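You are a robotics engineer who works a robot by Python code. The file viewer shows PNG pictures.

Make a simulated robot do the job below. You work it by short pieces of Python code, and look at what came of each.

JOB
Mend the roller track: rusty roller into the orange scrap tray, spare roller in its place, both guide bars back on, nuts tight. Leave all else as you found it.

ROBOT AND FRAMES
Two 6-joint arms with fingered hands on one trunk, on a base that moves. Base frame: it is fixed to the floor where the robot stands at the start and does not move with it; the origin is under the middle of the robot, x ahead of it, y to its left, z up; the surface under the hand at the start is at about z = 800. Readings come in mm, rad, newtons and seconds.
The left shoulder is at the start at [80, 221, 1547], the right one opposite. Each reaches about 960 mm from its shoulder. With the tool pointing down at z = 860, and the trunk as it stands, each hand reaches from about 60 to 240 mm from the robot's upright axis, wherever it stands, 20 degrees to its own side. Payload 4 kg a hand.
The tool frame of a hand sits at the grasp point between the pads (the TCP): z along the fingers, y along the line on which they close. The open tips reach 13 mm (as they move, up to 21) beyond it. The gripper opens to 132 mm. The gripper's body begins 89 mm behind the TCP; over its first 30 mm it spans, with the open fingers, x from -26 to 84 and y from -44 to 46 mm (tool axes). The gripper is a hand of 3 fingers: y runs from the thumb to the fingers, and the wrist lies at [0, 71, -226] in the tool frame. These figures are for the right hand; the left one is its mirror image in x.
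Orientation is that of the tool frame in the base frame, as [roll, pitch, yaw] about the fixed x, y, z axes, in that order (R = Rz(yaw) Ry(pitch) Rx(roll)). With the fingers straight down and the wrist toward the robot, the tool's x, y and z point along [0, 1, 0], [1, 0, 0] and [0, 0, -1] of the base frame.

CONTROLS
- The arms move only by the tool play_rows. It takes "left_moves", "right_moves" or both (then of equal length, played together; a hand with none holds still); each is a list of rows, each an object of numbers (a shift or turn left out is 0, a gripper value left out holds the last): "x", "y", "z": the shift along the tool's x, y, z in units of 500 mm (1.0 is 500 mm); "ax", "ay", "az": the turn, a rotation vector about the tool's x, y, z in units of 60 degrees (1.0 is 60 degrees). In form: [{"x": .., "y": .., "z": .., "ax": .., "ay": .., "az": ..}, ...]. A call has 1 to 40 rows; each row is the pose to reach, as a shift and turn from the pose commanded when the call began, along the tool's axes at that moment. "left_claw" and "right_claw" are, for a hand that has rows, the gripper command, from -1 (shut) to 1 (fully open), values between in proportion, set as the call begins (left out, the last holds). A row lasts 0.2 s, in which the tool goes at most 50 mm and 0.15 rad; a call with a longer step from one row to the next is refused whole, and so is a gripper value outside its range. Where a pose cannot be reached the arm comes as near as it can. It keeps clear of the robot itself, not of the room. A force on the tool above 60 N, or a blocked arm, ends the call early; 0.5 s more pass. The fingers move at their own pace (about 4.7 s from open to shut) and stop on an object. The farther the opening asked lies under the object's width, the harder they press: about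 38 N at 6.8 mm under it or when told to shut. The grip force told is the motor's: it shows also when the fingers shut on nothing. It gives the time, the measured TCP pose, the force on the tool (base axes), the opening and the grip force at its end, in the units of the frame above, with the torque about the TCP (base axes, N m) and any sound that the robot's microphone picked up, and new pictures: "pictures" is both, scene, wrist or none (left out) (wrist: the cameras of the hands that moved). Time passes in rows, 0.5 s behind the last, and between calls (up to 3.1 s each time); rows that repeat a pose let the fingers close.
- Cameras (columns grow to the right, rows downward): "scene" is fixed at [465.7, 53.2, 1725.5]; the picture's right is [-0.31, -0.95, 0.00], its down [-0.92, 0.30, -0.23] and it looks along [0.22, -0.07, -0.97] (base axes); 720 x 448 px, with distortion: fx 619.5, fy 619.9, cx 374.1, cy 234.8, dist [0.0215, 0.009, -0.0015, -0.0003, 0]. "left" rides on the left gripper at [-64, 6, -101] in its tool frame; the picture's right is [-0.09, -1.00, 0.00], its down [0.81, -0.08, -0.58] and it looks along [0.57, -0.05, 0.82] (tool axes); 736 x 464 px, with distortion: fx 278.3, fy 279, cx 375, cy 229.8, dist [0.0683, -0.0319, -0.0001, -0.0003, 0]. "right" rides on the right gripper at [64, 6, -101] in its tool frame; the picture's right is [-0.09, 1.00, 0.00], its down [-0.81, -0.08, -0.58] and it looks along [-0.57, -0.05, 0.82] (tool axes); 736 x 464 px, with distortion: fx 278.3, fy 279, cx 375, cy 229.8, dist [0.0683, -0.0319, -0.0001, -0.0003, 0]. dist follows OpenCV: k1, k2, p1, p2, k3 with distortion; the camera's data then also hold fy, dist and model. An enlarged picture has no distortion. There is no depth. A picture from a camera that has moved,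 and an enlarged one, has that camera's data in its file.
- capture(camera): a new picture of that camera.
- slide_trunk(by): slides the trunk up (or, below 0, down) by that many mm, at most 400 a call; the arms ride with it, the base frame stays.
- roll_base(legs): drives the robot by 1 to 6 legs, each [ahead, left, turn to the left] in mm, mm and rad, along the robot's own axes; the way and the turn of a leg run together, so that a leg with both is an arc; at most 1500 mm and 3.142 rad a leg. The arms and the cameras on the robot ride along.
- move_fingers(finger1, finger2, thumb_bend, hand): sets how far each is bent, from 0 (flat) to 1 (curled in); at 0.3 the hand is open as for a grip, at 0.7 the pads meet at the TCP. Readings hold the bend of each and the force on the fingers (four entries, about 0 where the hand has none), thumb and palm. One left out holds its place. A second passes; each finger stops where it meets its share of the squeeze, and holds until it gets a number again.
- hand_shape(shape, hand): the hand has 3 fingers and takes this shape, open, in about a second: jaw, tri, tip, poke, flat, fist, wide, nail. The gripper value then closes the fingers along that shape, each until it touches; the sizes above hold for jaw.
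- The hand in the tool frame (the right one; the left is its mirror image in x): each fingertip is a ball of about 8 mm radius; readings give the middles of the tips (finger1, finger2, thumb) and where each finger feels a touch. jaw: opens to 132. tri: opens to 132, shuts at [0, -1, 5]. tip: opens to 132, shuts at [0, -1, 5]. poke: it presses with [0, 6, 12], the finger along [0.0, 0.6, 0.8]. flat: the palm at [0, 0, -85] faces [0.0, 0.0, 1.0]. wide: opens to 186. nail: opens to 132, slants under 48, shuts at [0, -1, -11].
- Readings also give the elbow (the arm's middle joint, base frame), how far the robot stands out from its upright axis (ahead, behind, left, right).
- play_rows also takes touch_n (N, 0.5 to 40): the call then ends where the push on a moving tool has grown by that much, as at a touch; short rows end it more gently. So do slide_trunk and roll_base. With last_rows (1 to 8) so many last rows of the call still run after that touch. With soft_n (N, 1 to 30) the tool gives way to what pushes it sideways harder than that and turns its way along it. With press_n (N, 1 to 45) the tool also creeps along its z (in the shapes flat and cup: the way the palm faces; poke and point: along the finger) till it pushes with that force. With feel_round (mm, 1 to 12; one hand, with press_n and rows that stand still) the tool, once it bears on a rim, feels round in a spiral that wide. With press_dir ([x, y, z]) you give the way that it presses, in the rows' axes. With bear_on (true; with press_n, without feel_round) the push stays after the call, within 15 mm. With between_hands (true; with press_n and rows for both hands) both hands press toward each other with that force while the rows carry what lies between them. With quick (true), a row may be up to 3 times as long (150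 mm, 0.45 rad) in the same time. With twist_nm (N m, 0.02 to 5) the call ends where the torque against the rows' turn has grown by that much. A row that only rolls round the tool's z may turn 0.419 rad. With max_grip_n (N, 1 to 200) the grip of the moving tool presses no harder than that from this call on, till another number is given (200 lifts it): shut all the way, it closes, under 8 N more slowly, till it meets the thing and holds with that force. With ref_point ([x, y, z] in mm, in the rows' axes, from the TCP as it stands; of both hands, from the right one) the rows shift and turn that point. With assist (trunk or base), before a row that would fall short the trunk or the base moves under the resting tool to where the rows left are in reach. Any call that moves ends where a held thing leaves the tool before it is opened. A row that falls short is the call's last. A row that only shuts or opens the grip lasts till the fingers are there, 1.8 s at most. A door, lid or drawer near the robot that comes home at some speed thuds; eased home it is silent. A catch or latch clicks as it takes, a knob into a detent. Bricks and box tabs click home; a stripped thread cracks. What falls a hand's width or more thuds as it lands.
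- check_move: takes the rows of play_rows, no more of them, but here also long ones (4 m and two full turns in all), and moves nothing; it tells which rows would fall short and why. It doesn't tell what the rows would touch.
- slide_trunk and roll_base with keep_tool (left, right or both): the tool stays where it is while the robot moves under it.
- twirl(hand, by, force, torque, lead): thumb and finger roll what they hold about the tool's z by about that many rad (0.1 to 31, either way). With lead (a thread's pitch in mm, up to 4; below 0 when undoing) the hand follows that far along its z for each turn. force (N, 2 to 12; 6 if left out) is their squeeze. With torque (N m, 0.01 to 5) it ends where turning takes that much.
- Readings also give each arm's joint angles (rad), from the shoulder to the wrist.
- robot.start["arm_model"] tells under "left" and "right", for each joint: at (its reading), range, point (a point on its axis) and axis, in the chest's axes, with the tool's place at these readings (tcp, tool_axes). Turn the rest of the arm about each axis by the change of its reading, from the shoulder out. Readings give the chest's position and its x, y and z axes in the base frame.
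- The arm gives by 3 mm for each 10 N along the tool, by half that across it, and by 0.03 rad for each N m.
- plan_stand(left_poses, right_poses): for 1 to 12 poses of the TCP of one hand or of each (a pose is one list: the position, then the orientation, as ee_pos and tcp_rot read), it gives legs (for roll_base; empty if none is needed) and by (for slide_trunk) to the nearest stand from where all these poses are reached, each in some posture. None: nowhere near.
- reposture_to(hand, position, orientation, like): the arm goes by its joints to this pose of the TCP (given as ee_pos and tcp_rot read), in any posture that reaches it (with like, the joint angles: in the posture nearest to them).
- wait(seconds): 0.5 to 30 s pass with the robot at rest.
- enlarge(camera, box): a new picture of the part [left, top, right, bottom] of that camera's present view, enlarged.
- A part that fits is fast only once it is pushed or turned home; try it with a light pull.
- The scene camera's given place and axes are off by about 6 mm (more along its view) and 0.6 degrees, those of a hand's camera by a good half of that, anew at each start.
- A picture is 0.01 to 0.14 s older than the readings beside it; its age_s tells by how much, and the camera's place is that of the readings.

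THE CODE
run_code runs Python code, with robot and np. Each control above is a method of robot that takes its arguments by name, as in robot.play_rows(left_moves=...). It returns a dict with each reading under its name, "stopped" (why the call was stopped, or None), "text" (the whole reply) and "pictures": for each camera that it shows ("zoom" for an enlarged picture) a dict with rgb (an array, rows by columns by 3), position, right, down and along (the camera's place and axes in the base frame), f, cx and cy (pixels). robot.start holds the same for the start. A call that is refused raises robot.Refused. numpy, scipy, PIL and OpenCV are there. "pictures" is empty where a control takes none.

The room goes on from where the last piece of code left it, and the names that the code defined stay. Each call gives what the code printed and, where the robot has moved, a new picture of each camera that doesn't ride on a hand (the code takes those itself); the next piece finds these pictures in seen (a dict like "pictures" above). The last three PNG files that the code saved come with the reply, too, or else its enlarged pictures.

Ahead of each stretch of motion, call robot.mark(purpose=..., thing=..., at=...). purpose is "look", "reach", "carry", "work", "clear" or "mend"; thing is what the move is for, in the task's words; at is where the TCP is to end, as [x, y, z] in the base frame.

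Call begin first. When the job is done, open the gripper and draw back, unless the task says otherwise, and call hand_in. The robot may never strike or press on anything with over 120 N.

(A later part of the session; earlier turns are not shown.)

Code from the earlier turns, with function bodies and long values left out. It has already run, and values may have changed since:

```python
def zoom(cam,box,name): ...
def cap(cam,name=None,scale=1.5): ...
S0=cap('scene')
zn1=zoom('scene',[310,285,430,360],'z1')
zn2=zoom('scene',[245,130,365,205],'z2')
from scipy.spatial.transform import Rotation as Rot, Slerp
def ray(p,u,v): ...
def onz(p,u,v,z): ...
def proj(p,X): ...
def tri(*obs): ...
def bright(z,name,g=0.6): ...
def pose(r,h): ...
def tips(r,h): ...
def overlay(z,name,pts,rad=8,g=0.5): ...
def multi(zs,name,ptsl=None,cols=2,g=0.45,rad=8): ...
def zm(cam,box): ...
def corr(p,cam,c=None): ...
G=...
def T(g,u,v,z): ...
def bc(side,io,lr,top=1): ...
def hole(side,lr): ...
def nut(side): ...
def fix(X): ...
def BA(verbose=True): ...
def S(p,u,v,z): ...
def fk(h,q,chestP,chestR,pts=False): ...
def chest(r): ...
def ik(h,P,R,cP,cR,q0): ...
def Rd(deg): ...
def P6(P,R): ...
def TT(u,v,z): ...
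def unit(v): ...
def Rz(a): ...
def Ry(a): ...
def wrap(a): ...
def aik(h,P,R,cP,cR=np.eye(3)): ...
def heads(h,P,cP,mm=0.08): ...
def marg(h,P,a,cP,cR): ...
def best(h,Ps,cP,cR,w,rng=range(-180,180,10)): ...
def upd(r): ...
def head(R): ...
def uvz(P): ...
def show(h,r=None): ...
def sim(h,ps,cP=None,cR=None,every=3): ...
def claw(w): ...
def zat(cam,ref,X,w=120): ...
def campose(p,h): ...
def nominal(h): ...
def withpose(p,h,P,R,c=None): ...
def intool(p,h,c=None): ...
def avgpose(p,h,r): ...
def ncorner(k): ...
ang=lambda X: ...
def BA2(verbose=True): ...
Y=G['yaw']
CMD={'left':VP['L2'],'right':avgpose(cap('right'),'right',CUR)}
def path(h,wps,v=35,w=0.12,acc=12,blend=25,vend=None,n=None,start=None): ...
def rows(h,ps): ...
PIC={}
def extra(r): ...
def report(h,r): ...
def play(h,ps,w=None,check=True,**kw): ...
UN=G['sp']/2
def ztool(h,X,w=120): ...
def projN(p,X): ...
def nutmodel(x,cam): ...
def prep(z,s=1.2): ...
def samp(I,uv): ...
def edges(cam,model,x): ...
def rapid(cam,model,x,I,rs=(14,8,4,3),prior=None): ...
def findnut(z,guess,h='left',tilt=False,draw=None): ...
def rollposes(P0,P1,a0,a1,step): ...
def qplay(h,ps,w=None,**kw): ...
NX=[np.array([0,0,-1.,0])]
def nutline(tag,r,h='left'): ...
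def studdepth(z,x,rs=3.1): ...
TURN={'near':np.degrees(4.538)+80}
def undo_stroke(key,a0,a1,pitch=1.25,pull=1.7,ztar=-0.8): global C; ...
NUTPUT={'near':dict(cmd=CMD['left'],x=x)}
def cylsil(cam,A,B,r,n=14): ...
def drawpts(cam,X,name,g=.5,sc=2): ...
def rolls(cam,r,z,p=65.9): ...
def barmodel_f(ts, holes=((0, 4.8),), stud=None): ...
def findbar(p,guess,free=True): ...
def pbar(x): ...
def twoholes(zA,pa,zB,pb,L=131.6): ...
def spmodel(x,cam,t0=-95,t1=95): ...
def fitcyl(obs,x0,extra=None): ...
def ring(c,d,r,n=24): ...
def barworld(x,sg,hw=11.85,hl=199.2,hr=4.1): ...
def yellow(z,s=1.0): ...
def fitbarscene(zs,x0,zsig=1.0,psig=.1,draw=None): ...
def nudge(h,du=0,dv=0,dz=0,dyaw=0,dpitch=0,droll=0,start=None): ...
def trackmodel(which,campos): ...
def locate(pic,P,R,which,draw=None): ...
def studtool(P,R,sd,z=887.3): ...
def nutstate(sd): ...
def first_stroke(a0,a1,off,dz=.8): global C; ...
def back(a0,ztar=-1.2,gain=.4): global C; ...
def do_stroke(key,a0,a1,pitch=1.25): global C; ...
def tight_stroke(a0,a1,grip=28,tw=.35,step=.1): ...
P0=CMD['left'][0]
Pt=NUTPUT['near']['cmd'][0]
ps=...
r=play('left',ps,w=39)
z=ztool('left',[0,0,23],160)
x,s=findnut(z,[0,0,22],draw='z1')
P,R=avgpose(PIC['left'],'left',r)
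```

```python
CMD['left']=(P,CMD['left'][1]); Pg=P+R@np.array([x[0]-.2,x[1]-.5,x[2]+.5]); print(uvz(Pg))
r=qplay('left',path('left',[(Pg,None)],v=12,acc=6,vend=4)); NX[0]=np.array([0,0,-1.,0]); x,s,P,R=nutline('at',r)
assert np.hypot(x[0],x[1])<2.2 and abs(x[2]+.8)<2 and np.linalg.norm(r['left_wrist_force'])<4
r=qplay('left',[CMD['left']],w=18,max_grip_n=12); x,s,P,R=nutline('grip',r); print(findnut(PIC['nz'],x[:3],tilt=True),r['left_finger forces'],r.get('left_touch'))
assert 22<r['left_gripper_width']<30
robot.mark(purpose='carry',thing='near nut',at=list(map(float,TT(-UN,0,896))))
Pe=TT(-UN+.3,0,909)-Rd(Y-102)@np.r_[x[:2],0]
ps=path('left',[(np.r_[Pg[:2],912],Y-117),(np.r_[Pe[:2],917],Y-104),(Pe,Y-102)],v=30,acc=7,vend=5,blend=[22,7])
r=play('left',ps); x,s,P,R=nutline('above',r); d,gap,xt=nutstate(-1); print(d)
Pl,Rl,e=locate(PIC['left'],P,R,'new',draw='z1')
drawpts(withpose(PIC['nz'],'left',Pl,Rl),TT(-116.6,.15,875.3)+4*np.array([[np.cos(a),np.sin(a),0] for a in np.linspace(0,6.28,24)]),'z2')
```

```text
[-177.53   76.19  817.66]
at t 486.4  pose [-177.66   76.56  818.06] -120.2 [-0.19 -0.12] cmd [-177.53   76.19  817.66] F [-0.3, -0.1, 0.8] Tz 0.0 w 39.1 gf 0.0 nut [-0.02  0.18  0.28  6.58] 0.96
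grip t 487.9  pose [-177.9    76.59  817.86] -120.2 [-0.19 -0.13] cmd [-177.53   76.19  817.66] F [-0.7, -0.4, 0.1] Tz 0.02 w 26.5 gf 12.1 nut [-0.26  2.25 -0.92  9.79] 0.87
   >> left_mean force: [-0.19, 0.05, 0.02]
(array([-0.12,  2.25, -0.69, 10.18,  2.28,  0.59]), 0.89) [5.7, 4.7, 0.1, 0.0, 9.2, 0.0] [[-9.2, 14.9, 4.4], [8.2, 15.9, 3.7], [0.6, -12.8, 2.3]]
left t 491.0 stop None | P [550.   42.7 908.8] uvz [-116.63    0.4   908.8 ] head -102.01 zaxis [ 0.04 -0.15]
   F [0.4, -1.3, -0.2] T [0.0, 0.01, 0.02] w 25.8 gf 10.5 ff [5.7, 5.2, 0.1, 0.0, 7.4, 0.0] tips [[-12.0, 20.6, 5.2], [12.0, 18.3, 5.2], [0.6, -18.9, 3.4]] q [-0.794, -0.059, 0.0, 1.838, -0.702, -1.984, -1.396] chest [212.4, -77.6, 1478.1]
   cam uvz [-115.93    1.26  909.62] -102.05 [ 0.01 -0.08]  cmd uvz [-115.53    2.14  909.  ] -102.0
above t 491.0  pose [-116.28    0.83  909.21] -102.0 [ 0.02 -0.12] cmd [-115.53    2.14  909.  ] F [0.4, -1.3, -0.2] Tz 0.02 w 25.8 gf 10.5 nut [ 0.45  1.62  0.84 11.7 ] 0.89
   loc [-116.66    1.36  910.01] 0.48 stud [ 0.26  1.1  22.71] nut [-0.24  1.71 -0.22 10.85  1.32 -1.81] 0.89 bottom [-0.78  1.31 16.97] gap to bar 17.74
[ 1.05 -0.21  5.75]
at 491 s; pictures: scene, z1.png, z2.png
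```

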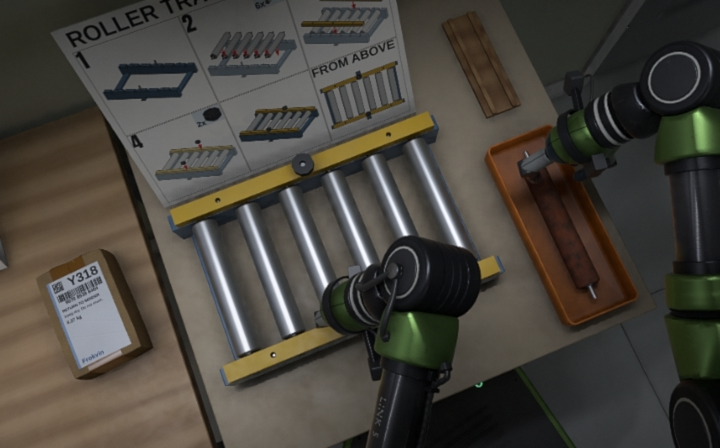

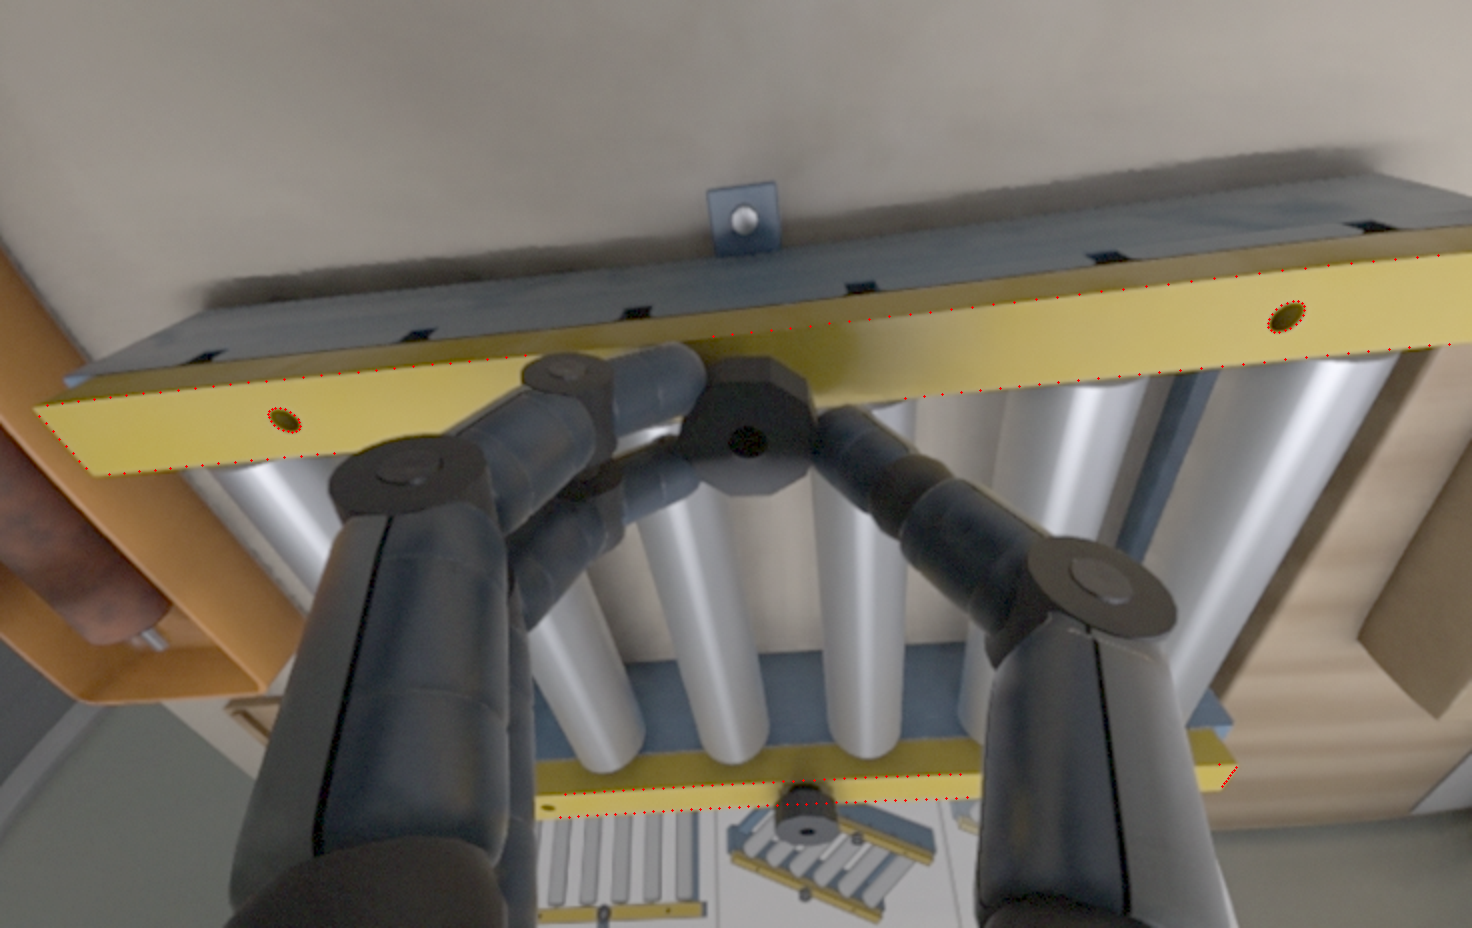

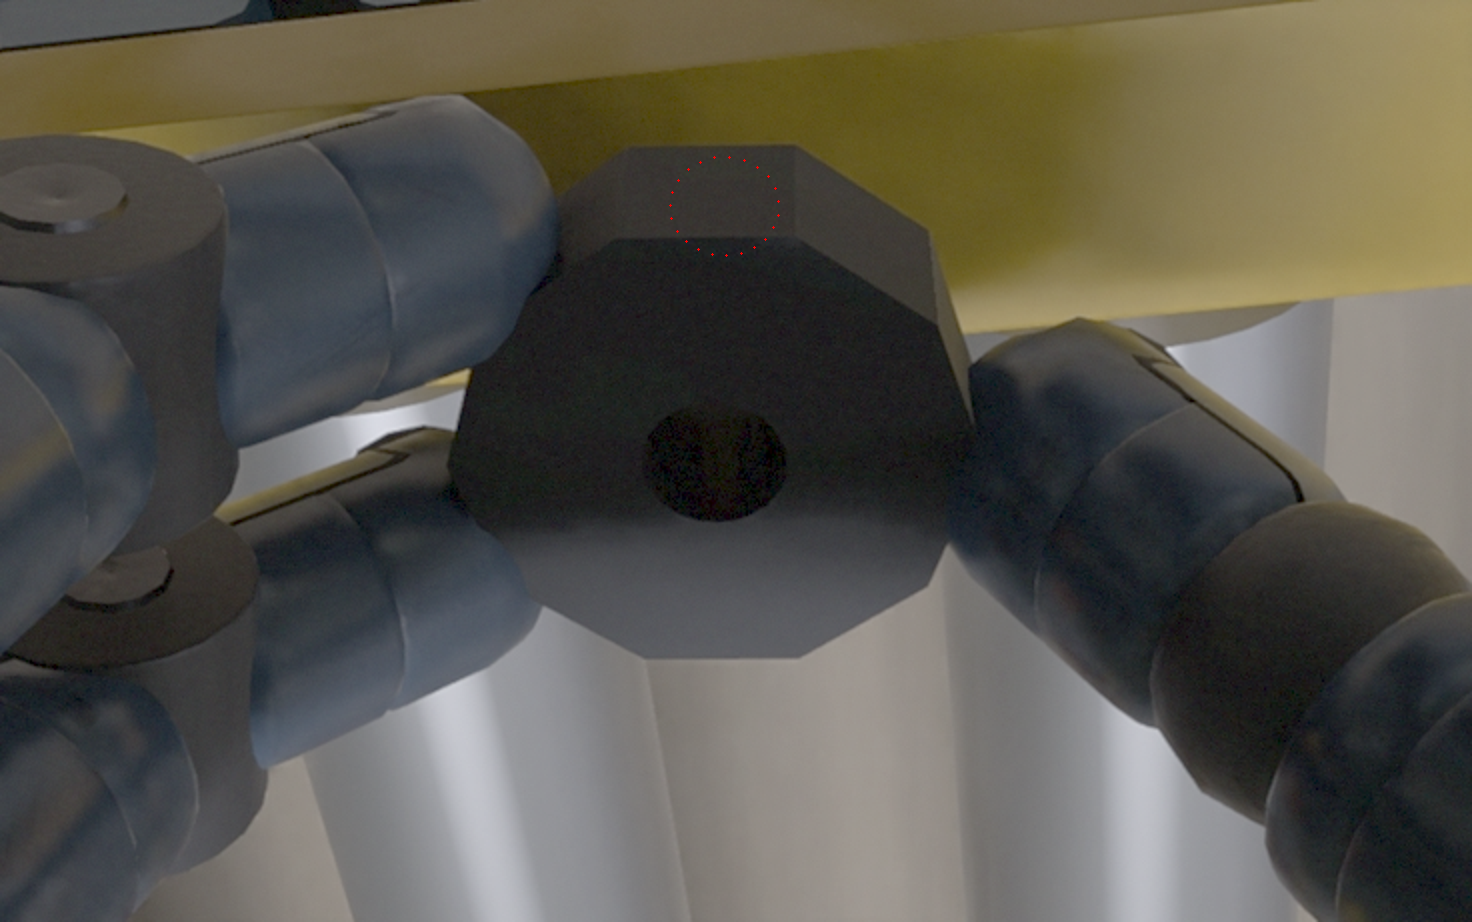

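```python
Pc,Rc=CMD['left']; dR=Rot.from_rotvec(np.radians([-.9,1.2,0])).as_matrix(); b=np.array([-.78,1.31,17])
P1=Pc+Rc@(b+[1.2,-.1,0]-dR@b); R1_=Rc@dR
ps=[(P1-[0,0,t],R1_) for t in np.r_[1,2.5,np.arange(4,d[2]+9.6,1.5)]]
print(robot.check_move(left_moves=rows('left',ps))['text'])
r=qplay('left',ps,touch_n=4); nutline('on',r); d,gap,xt=nutstate(-1); print(d,studdepth(PIC['nz'],xt))
PIC['right']=cap('right')
multi([PIC['nz'],zat('right',PIC['right'],nut(-1)(G))],'z1',g=.45)
```

```text
every row is in reach
left fingertips at the last pose, as now bent (base frame): [[537.0, 26.0, 889.0], [561.0, 24.0, 890.0], [554.0, 64.0, 891.0]]
on t 493.3  pose [-115.24    2.32  895.81] -101.9 [ 1.12 -1.1 ] cmd [-114.63    2.33  894.49] F [-0.5, -2.1, 1.1] Tz 0.03 w 24.4 gf 11.7 nut [ 0.35  2.2   0.8  10.96] 0.89
   loc [-115.5     2.48  896.96] 0.51 stud [-0.83  2.34  9.68] nut [-0.2   2.28 -0.08 11.1   1.02 -1.19] 0.88 bottom [-0.56  1.98 17.12] gap to bar 4.57
[-0.27  0.36 -7.43] (11.6, 0.026)
tile 736 461
at 493 s; pictures: scene, z1.png
```

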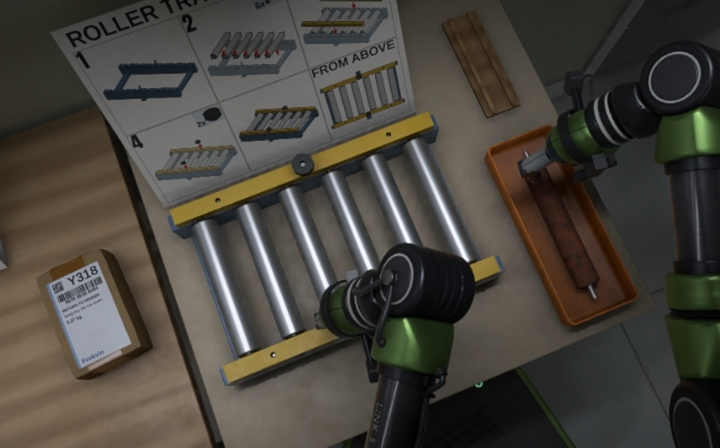

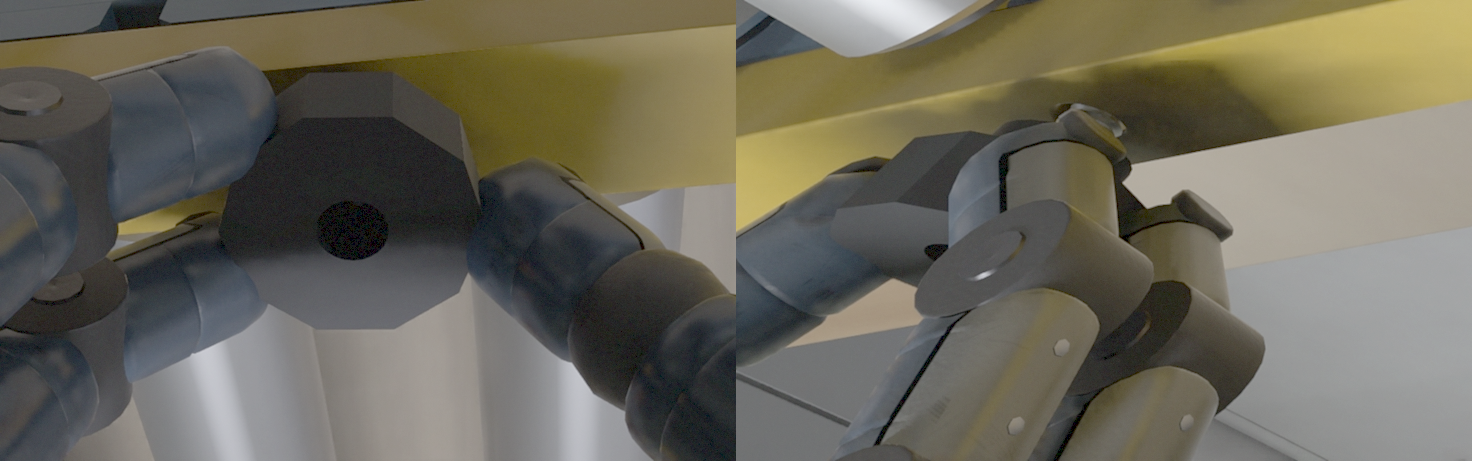

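```python
robot.mark(purpose='work',thing='near nut',at=list(map(float,TT(-UN,0,891))))
Pc,Rc=CMD['left']; off=np.array([-.35,2.2,5]); Cn=Pc+Rc@off; ps=[]
for P_,R_ in rollposes(Cn+[0,-.3,-.6],Cn+[-.2,-.6,-1.0],0,-84,.145):
    Rn=R_@Rd(0).T@Rc; ps.append((P_-Rn@off,Rn))
print(robot.check_move(left_moves=rows('left',ps))['text'])
r=qplay('left',ps,twist_nm=.2); x,s,P,R=nutline('turn',r); d,gap,xt=nutstate(-1); print('      stud',studdepth(PIC['nz'],xt)); TURN['near']=84
C=np.r_[Cn[:2]+[-.2,-.6],CMD['left'][0][2]+.3*r['left_wrist_force'][2]-(xt[2]+1.2)]; print(uvz(C))
bright(PIC['nz'],'z1',.5)
```

```text
every row is in reach
left fingertips at the last pose, as now bent (base frame): [[533.0, 54.0, 888.0], [533.0, 30.0, 889.0], [572.0, 40.0, 889.0]]
turn t 496.3  pose [-113.53   -1.08  896.04] 174.1 [-0.84 -1.35] cmd [-113.35   -0.92  893.49] F [-1.2, 0.1, 3.9] Tz -0.01 w 24.4 gf 12.3 nut [ 0.24  2.07  0.48 10.32] 0.91
   loc [-114.43   -1.01  896.36] 0.49 stud [-1.15  2.14  9.06] nut [-0.36  2.11 -0.47 10.56  0.82 -1.37] 0.9 bottom [-0.78  1.86 16.72] gap to bar 4.35
      stud (10.15, 0.181)
[-115.59   -0.43  893.93]
at 496 s; pictures: scene, z1.png
```

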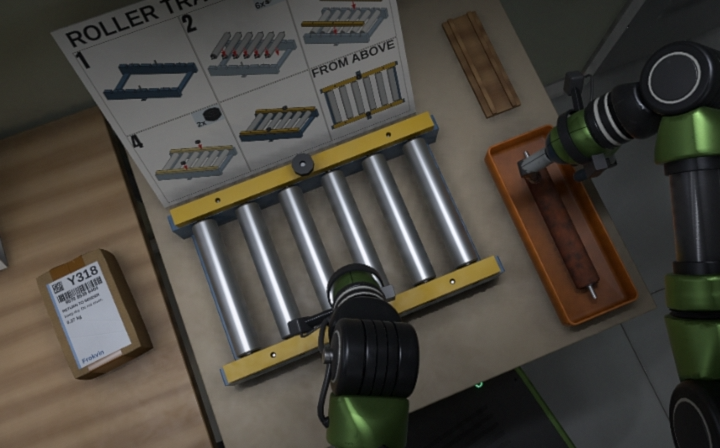

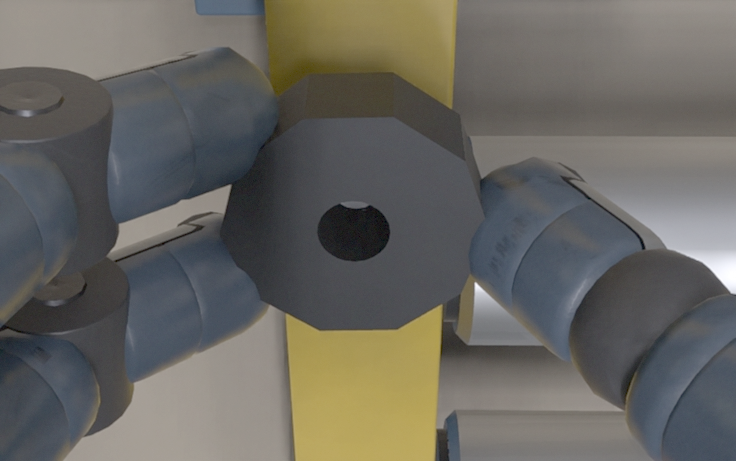

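```python
prev=9.9
for i in range(17):
    sd=do_stroke('near',-102,-186)
    if sd is None or sd<5.2 or sd>prev-.1: break
    prev=sd
bright(PIC['nz'],'z1',.5)
```

```text
back t 499.3  pose [-117.02   -0.58  894.95] -102.1 [-0.11 -0.12] cmd [-115.59   -0.43  893.93] F [-0.9, 0.2, 0.1] Tz -0.02 w 38.7 gf 0.0 nut [-0.14 -0.81 -2.4  21.98] 1.0
turn t 502.6  pose [-115.39   -0.54  893.7 ] 173.9 [ 0.27 -0.18] cmd [-115.65    0.12  894.41] F [1.7, -2.3, -0.9] Tz 0.06 w 25.2 gf 11.8 nut [ 0.5   0.18 -2.29 20.2 ] 0.95
      turned 168 stud (9.5, 0.167)
back t 505.4  pose [-117.7     0.21  894.24] -102.2 [-0.16 -0.21] cmd [-115.65    0.12  894.12] F [-0.1, -0.4, 1.0] Tz 0.01 w 38.9 gf 0.0 nut [ 1.17  0.04 -1.48 32.11] 1.0
turn t 508.9  pose [-115.15   -0.2   892.84] 174.1 [-0.05 -0.1 ] cmd [-115.27    0.22  894.23] F [0.1, -0.2, 0.0] Tz 0.05 w 26.1 gf 12.0 nut [ 0.95  0.07 -2.02 27.49] 0.95
      turned 252 stud (9.15, 0.172)
back t 511.8  pose [-116.41   -0.34  894.63] -102.1 [-0.07 -0.19] cmd [-115.27    0.22  893.94] F [0.0, 0.8, 0.5] Tz 0.02 w 38.8 gf 0.0 nut [ 0.35  0.1  -1.15  3.33] 0.99
turn t 515.0  pose [-114.55   -0.03  894.06] 173.7 [-0.04 -0.11] cmd [-115.22    0.38  893.92] F [1.7, -2.1, 0.3] Tz 0.03 w 25.9 gf 11.6 nut [ 0.56  0.88 -1.34  4.51] 0.94
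      turned 336 stud (8.85, 0.185)
back t 518.0  pose [-114.96   -0.53  892.69] -102.1 [-0.05 -0.1 ] cmd [-115.22    0.38  893.63] F [-0.3, -0.5, 0.0] Tz 0.0 w 37.0 gf 0.1 nut [ 0.24  0.21 -1.99 16.77] 1.0
turn t 521.5  pose [-114.48   -0.72  892.37] 173.9 [ 0.02 -0.02] cmd [-115.21    0.49  893.94] F [1.4, -2.7, -0.4] Tz 0.02 w 25.2 gf 11.8 nut [ 0.19  0.68 -2.02 15.78] 0.95
      turned 420 stud (8.55, 0.187)
back t 524.3  pose [-115.89    0.56  894.  ] -102.3 [-0.11 -0.12] cmd [-115.21    0.49  893.65] F [0.1, -0.1, 0.9] Tz -0.02 w 37.3 gf 0.1 nut [ 0.15  0.27 -1.1  27.61] 1.0
turn t 527.8  pose [-114.68    0.18  893.62] 174.0 [ 0.26 -0.03] cmd [-115.25    0.59  893.61] F [1.8, -2.7, -0.6] Tz 0.01 w 24.7 gf 12.1 nut [ 0.45  0.59 -1.48 24.24] 0.94
      turned 504 stud (8.3, 0.18)
back t 530.6  pose [-115.98   -0.59  893.03] -102.2 [ 0.19 -0.29] cmd [-115.25    0.59  893.32] F [-0.8, 0.4, 0.8] Tz 0.01 w 37.4 gf 0.1 nut [ 0.4   0.21 -1.64  0.12] 0.99
turn t 534.1  pose [-115.51   -0.62  892.  ] 173.9 [-0.06 -0.2 ] cmd [-115.19    0.7   893.49] F [1.6, -3.0, 0.3] Tz 0.04 w 24.7 gf 11.8 nut [ 0.57  0.62 -1.88 34.12] 0.95
      turned 588 stud (8.0, 0.176)
back t 537.6  pose [-115.02    0.06  893.37] -101.9 [-0.19 -0.08] cmd [-115.19    0.7   893.2 ] F [0.3, 0.1, 0.8] Tz -0.03 w 36.6 gf 0.1 nut [-0.    0.33 -0.81 10.19] 0.99
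turn t 541.0  pose [-114.33    0.09  893.26] 173.8 [ 0.18 -0.12] cmd [-115.3     0.79  893.05] F [0.5, -3.7, -0.6] Tz 0.03 w 26.2 gf 11.9 nut [ 0.41  1.14 -1.7  10.89] 0.95
      turned 672 stud (7.7, 0.178)
back t 544.7  pose [-115.96   -0.22  892.97] -102.2 [ 0.11 -0.13] cmd [-115.3     0.79  892.75] F [0.0, 0.6, -0.2] Tz -0.01 w 37.5 gf 0.1 nut [ 0.4   0.47 -0.58 22.9 ] 0.98
turn t 548.2  pose [-115.51   -0.57  892.41] 173.9 [ 0.04 -0.17] cmd [-115.26    0.79  892.51] F [0.8, -2.2, 0.2] Tz 0.03 w 25.2 gf 11.8 nut [ 0.47  0.52 -1.33 20.57] 0.94
      turned 756 stud (7.45, 0.167)
back t 551.1  pose [-116.1     0.2   893.36] -102.0 [-0.08 -0.14] cmd [-115.26    0.79  892.22] F [0.0, 0.3, -1.5] Tz 0.01 w 37.5 gf 0.0 nut [ 0.27  0.43 -1.19 33.08] 0.97
turn t 554.3  pose [-115.48    0.24  891.78] 174.0 [-0.03 -0.08] cmd [-115.26    0.82  892.21] F [1.9, -4.3, 0.1] Tz 0.03 w 26.7 gf 11.7 nut [ 0.73  0.46 -1.59 28.56] 0.95
      turned 840 stud (7.1, 0.184)
back t 558.0  pose [-115.45    0.5   891.67] -102.3 [-0.12 -0.19] cmd [-115.26    0.82  891.92] F [-0.1, 0.2, -0.2] Tz -0.01 w 38.2 gf 0.1 nut [ 0.32  0.91 -1.81  4.29] 0.96
turn t 561.4  pose [-116.12   -0.34  890.91] 174.1 [ 0.07 -0.19] cmd [-115.29    0.66  892.16] F [3.0, -0.5, 0.1] Tz 0.04 w 26.7 gf 12.0 nut [ 0.37  0.86 -2.49  6.2 ] 0.94
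      turned 924 stud (6.9, 0.18)
back t 564.3  pose [-116.29   -0.18  892.79] -102.1 [-0.09 -0.24] cmd [-115.29    0.66  891.87] F [-0.5, -0.5, 0.8] Tz 0.0 w 38.0 gf 0.1 nut [ 0.94  0.39 -1.48 17.31] 0.98
turn t 567.9  pose [-113.85    0.51  890.93] 174.0 [0.05 0.02] cmd [-115.03    0.65  891.98] F [0.1, -1.5, 0.1] Tz 0.04 w 26.1 gf 12.0 nut [ 0.87  0.99 -1.99 16.74] 0.94
      turned 1008 stud (6.55, 0.19)
back t 570.8  pose [-115.54    0.5   891.76] -102.2 [-0.06 -0.23] cmd [-115.03    0.65  891.69] F [-0.3, -0.2, 0.3] Tz 0.01 w 38.8 gf 0.1 nut [ 0.14  0.8  -1.1  28.47] 0.99
turn t 574.4  pose [-115.27   -0.66  891.95] 174.0 [-0.01 -0.04] cmd [-115.12    0.54  891.65] F [-0.2, -2.0, 0.1] Tz 0.05 w 25.5 gf 11.5 nut [ 0.35  0.6  -1.62 24.75] 0.93
      turned 1092 stud (6.3, 0.189)
back t 577.5  pose [-114.94   -0.2   891.5 ] -102.3 [0.08 0.04] cmd [-115.12    0.54  891.36] F [-0.9, 0.9, -0.8] Tz -0.03 w 36.7 gf 0.0 nut [-0.42  0.29 -1.01  0.34] 0.98
turn t 580.8  pose [-115.4    -0.79  891.18] 174.2 [-0.04 -0.24] cmd [-115.39    0.69  891.28] F [3.0, -3.2, 0.6] Tz 0.0 w 26.3 gf 11.9 nut [-0.09  0.41 -1.48 33.69] 0.94
      turned 1176 stud (6.0, 0.21)
back t 584.5  pose [-116.37   -0.21  891.43] -101.9 [ 0.02 -0.04] cmd [-115.39    0.69  890.99] F [1.1, -0.8, 0.7] Tz -0.02 w 37.9 gf 0.0 nut [ 0.02  0.34 -1.44  9.56] 0.98
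turn t 588.0  pose [-115.13   -0.9   890.21] 174.0 [-0.14 -0.23] cmd [-115.48    0.78  891.09] F [2.5, -2.6, -0.7] Tz 0.01 w 26.0 gf 11.7 nut [ 0.27  0.61 -2.11  9.84] 0.96
      turned 1260 stud (5.75, 0.203)
back t 591.9  pose [-116.31   -0.19  890.92] -102.2 [-0.12 -0.08] cmd [-115.48    0.78  890.79] F [0.1, 0.2, 0.3] Tz 0.01 w 37.2 gf 0.0 nut [ 0.14  0.56 -1.25 21.96] 0.97
turn t 595.1  pose [-114.93   -1.43  890.48] 174.1 [ 0.33 -0.48] cmd [-115.55    0.77  890.81] F [4.0, -1.6, -0.9] Tz 0.03 w 25.2 gf 12.0 nut [ 0.32  0.36 -1.65 19.91] 0.94
      turned 1344 stud (5.45, 0.222)
back t 598.8  pose [-116.79    0.37  890.55] -102.2 [-0.17 -0.26] cmd [-115.55    0.77  890.52] F [-0.3, 1.3, 0.4] Tz 0.03 w 37.7 gf 0.2 nut [ 0.92  0.2  -1.24 31.72] 0.96
turn t 602.2  pose [-115.38    0.36  890.13] 174.1 [-0.02  0.02] cmd [-115.28    0.83  890.54] F [1.5, -1.7, -0.7] Tz 0.01 w 26.7 gf 11.7 nut [ 1.13  0.41 -1.96 27.63] 0.96
      turned 1428 stud (5.15, 0.216)
at 602 s; pictures: scene, z1.png
```

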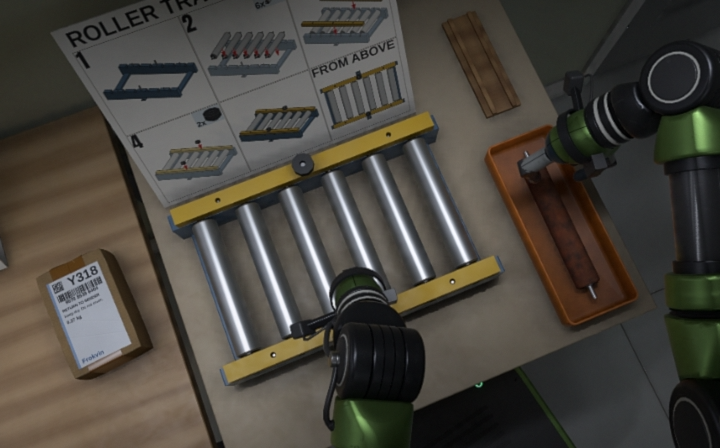

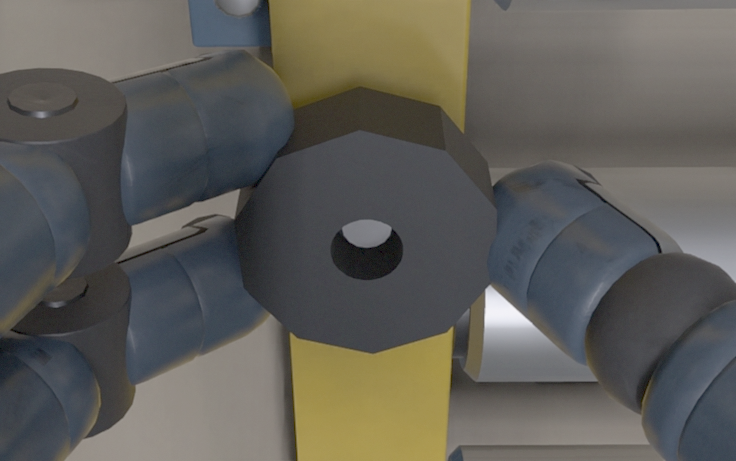

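```python
r=tight_stroke(-100,-188,grip=40,tw=.42,step=.08)
bright(PIC['nz'],'z1',.5)
```

```text
back t 605.3  pose [-116.17    0.36  889.89] -100.2 [-0.19 -0.15] cmd [-115.28    0.83  890.24] F [-0.7, -0.7, -0.6] Tz 0.02 w 37.7 gf 0.0 nut [ 0.51  0.83 -1.42  5.16] 0.97
tight t 610.7  pose [-114.13   -0.75  889.52] 172.4 [-0.3  -0.39] cmd [-115.23    0.68  890.33] F [5.8, -1.8, 0.1] Tz 0.14 w 25.9 gf 38.2 nut [ 0.52  1.36 -1.91  7.93] 0.92
      stud (4.85, 0.217) [0.02, 0.02, 0.14] [17.4, 19.8, 0.1, 0.0, 38.8, 0.0] [[-9.0, 13.9, 3.9], [8.1, 14.7, 4.3], [0.5, -14.3, 2.3]]
at 611 s; pictures: scene, z1.png
```

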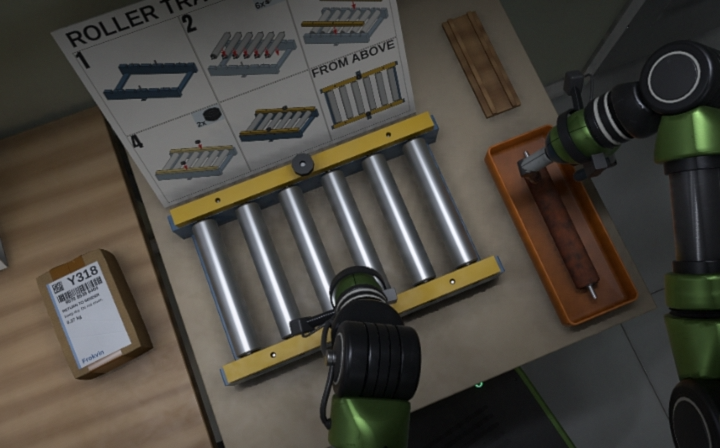

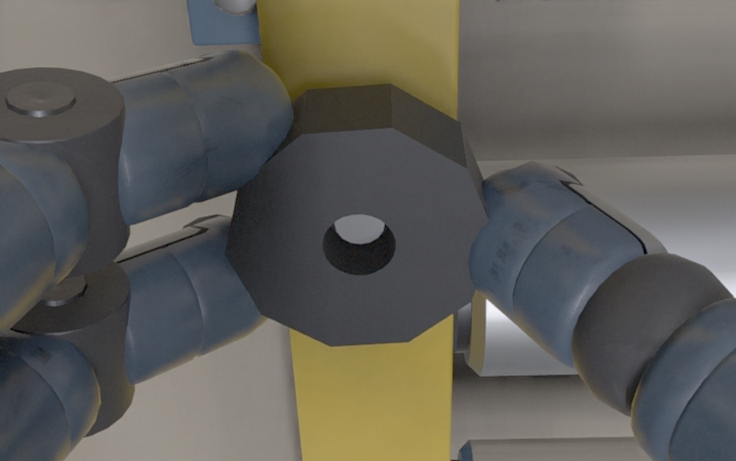

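```python
r=tight_stroke(-148,-183,grip=40,tw=.48,step=.06)
bright(PIC['nz'],'z1',.5)
```

```text
back t 614.0  pose [-116.06    0.89  890.07] -148.1 [ 0.01 -0.18] cmd [-115.23    0.68  890.33] F [1.0, 0.1, -0.3] Tz 0.02 w 37.2 gf 0.1 nut [ 0.97  0.33 -1.33 10.64] 0.98
tight t 620.0 stopped in row 13 (left hand): the torque grew by the amount asked; the commanded pose is now the measured one pose [-114.83    0.54  889.1 ] -179.3 [-0.52 -0.42] cmd [-114.83    0.54  889.1 ] F [1.3, -0.9, -0.5] Tz 0.38 w 24.5 gf 38.2 nut [ 1.02  1.28 -2.72  9.07] 0.9
   >> stopped in row 13 (left hand): the torque grew by the amount asked; the commanded pose is now the measured one
      stud (4.8, 0.231) [-0.02, 0.11, 0.38] [18.0, 23.3, 0.0, 0.1, 38.0, 0.1] [[-8.6, 13.4, 5.8], [8.3, 14.9, 5.6], [1.0, -14.3, 3.4]]
at 620 s; pictures: scene, z1.png
```

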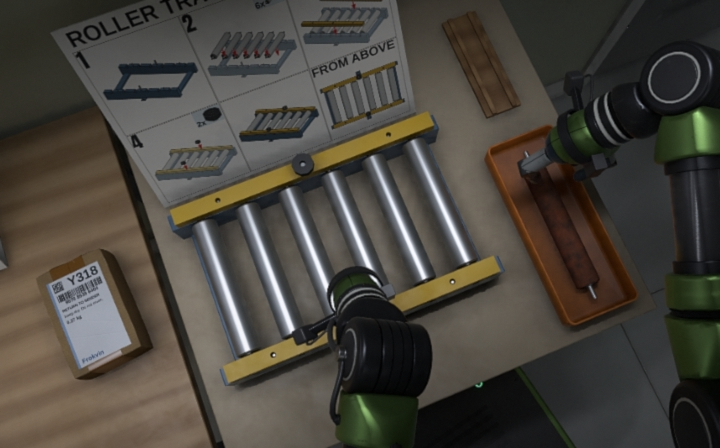

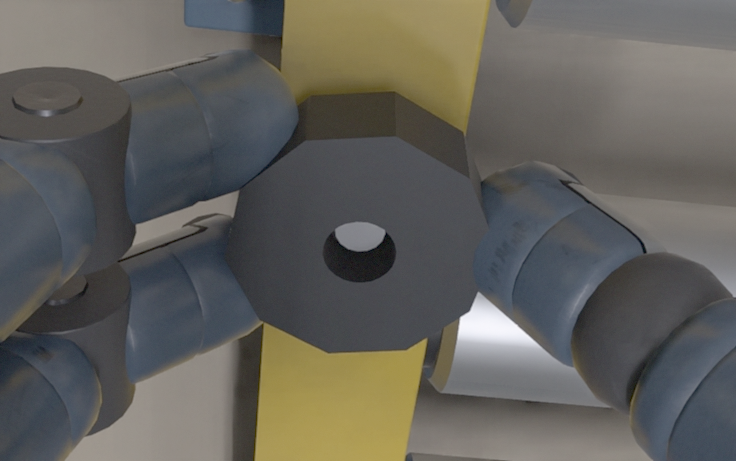

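```python
P0=CMD['left'][0]; Pe=TT(-140,190,1000)
pl=[CMD['left']]+path('left',[(np.r_[P0[:2],935],Y-178),(Pe,Y-140)],v=35,acc=9,blend=22)
pr=path('right',[(np.array([660,-300,970]),Y-115)],v=20,acc=5,n=len(pl)-1); pr=[CMD['right']]+pr
sim('left',pl); sim('right',pr)
c=robot.check_move(left_moves=rows('left',pl),right_moves=rows('right',pr)); print(c['text']); assert 'every row' in c['text']
robot.mark(purpose='clear',thing='roller track',at=list(map(float,Pe)))
r=robot.play_rows(left_moves=rows('left',pl),right_moves=rows('right',pr),left_claw=claw(70),right_claw=claw(70),max_grip_n=200,pictures='wrist')
CMD['left']=pl[-1]; CMD['right']=pr[-1]; report('left',r); report('right',r)
print('far',fitbarscene([zat('scene',S0,TT(UN,v,880)) for v in (150,-150)],[UN,0,875.3,0,0]))
SE=cap('scene')
multi([S0,SE,zn1,zm('scene',[310,285,430,360]),zm('scene',[150,90,530,400]),zm('scene',[420,0,660,340])],'z1',g=.65); multi([PIC['left'],PIC['right']],'z2',g=.6)
```

```text
0 [-114.83    0.54  889.1 ] -179 (array([-0.68, -0.27,  0.  ,  1.97, -0.35, -1.1 , -2.57]), 0.43, 262)
3 [-115.33    4.31  930.89] -177 (array([-0.68, -0.27,  0.  ,  2.09, -0.35, -1.22, -2.58]), 0.42, 295)
6 [-126.85   91.02  966.04] -160 (array([-0.46, -0.34,  0.  ,  2.25, -0.4 , -1.33, -2.53]), 0.31, 342)
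9 [-137.51  171.28  993.58] -144 (array([-0.21, -0.35,  0.  ,  2.34, -0.41, -1.42, -2.54]), 0.22, 370)
11 [-140.  190. 1000.] -140 (array([-0.15, -0.34,  0.  ,  2.36, -0.41, -1.44, -2.55]), 0.21, 375)
0 [ -34.44 -317.09  919.  ] -100 (array([ 0.47, -0.18,  0.  ,  1.98,  0.72, -1.81,  1.64]), 0.19, 262)
3 [ -33.98 -322.66  927.79] -103 (array([ 0.49, -0.18,  0.  ,  2.  ,  0.73, -1.82,  1.68]), 0.19, 270)
6 [ -32.92 -335.41  947.95] -109 (array([ 0.53, -0.17,  0.  ,  2.06,  0.73, -1.82,  1.77]), 0.19, 285)
9 [ -31.99 -346.76  965.86] -114 (array([ 0.56, -0.16,  0.  ,  2.11,  0.73, -1.82,  1.85]), 0.18, 299)
11 [ -31.77 -349.37  970.  ] -115 (array([ 0.57, -0.16,  0.  ,  2.12,  0.73, -1.82,  1.87]), 0.18, 302)
every row is in reach
left fingertips at the last pose, as now bent (base frame): [[493.0, 226.0, 995.0], [509.0, 208.0, 995.0], [528.0, 243.0, 997.0]]
right fingertips at the last pose, as now bent (base frame): [[661.0, -333.0, 961.0], [638.0, -325.0, 961.0], [671.0, -273.0, 962.0]]
left t 624.0 stop None | P [514.6 229.8 999.3] uvz [-138.36  189.58  999.3 ] head -140.57 zaxis [ 0.34 -0.31]
   F [0.3, -0.1, 0.5] T [-0.03, 0.03, 0.0] w 70.0 gf 0.1 ff [0.0, 0.0, 0.0, 0.0, 0.0, 0.0] tips [[-12.4, 42.8, 5.1], [11.7, 43.0, 5.3], [-1.0, -44.0, 3.7]] q [-0.148, -0.353, 0.0, 2.367, -0.4, -1.431, -2.555] chest [211.7, -77.7, 1478.4]
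   cam uvz [-137.77  190.19  999.96] -140.77 [ 0.3  -0.14]  cmd uvz [-140.  190. 1000.] -140.0
right t 624.0 stop None | P [ 660.2 -301.6  965.8] uvz [ -31.69 -350.98  965.8 ] head -115.08 zaxis [-0.47  0.52]
   F [-0.7, 0.0, -0.1] T [-0.01, -0.01, -0.02] w 68.9 gf 0.0 ff [0.0, 0.0, 0.1, 0.1, 0.1, 0.0] tips [[11.7, 43.0, 5.4], [-11.4, 43.4, 4.6], [0.3, -44.0, 3.8]] q [0.585, -0.166, 0.0, 2.112, 0.735, -1.836, 1.855] chest [211.7, -77.7, 1478.4]
   cam uvz [ -32.12 -350.09  966.15] -115.07 [-0.49  0.52]  cmd uvz [ -31.77 -349.37  970.  ] -115.0
far (array([117.21,  -0.4 , 875.43,   0.03,   0.  ]), 0.88)
tile 720 450
tile 736 464
at 624 s; pictures: scene, z1.png, z2.png
```

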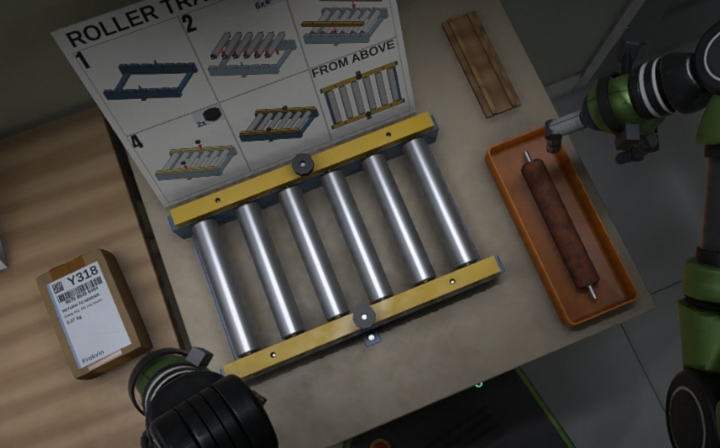

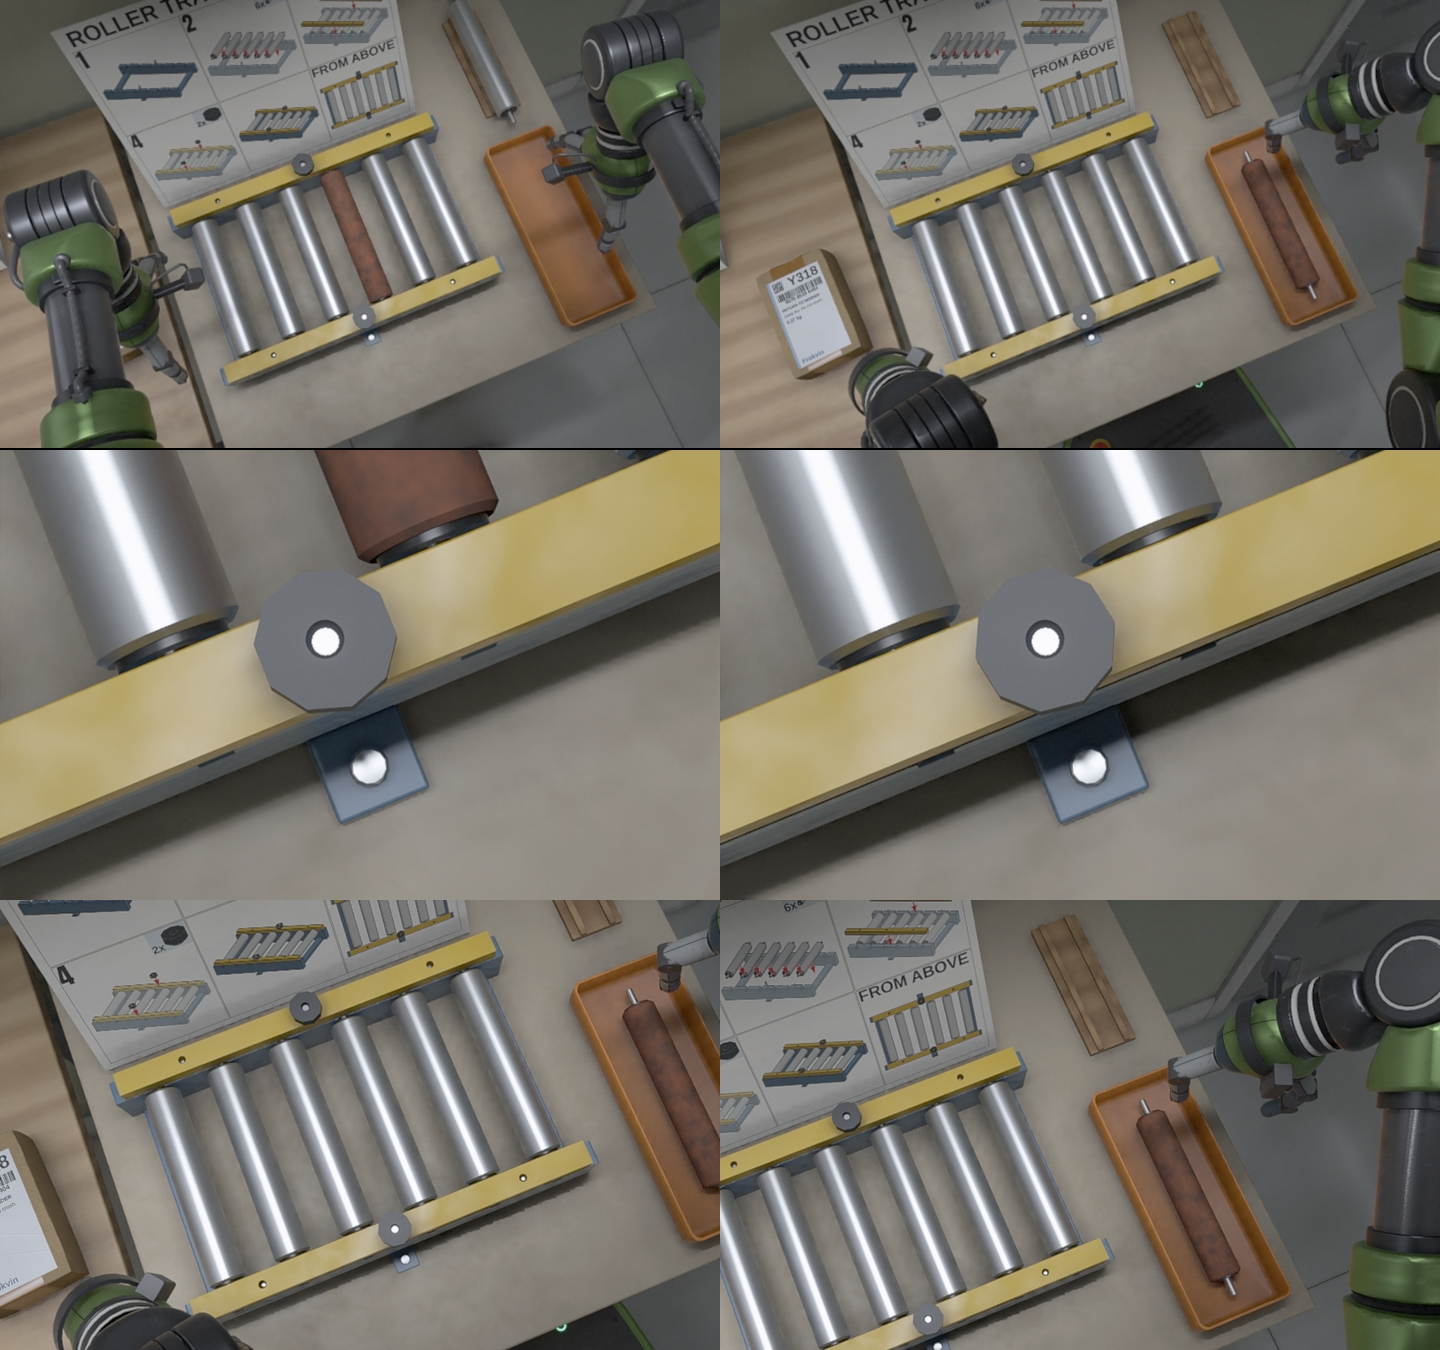

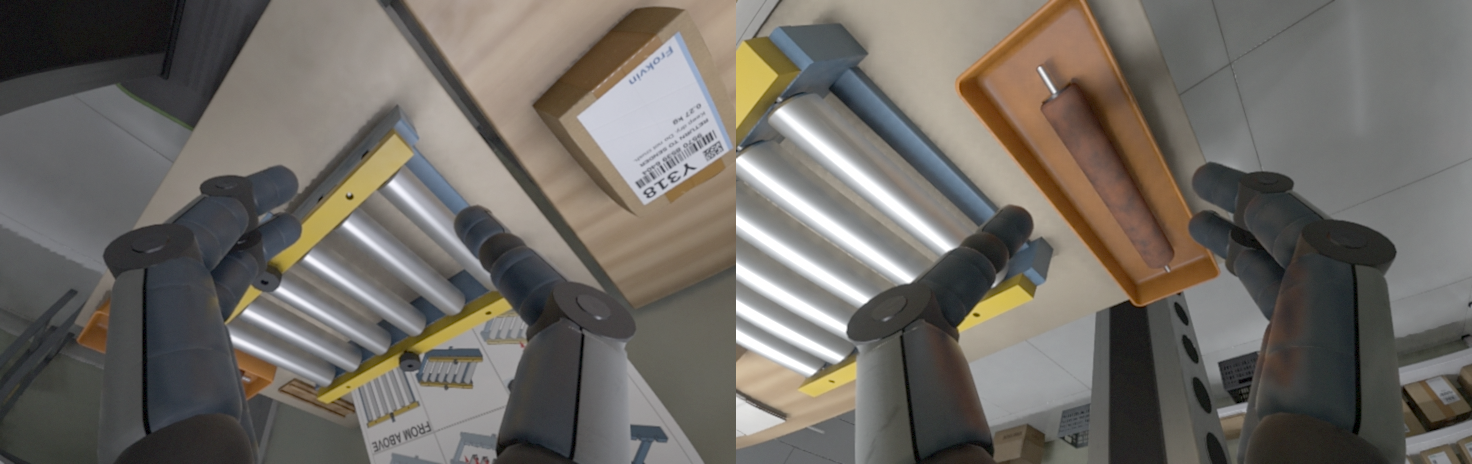

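Request:
hand_in()

```text
Handed in.
```

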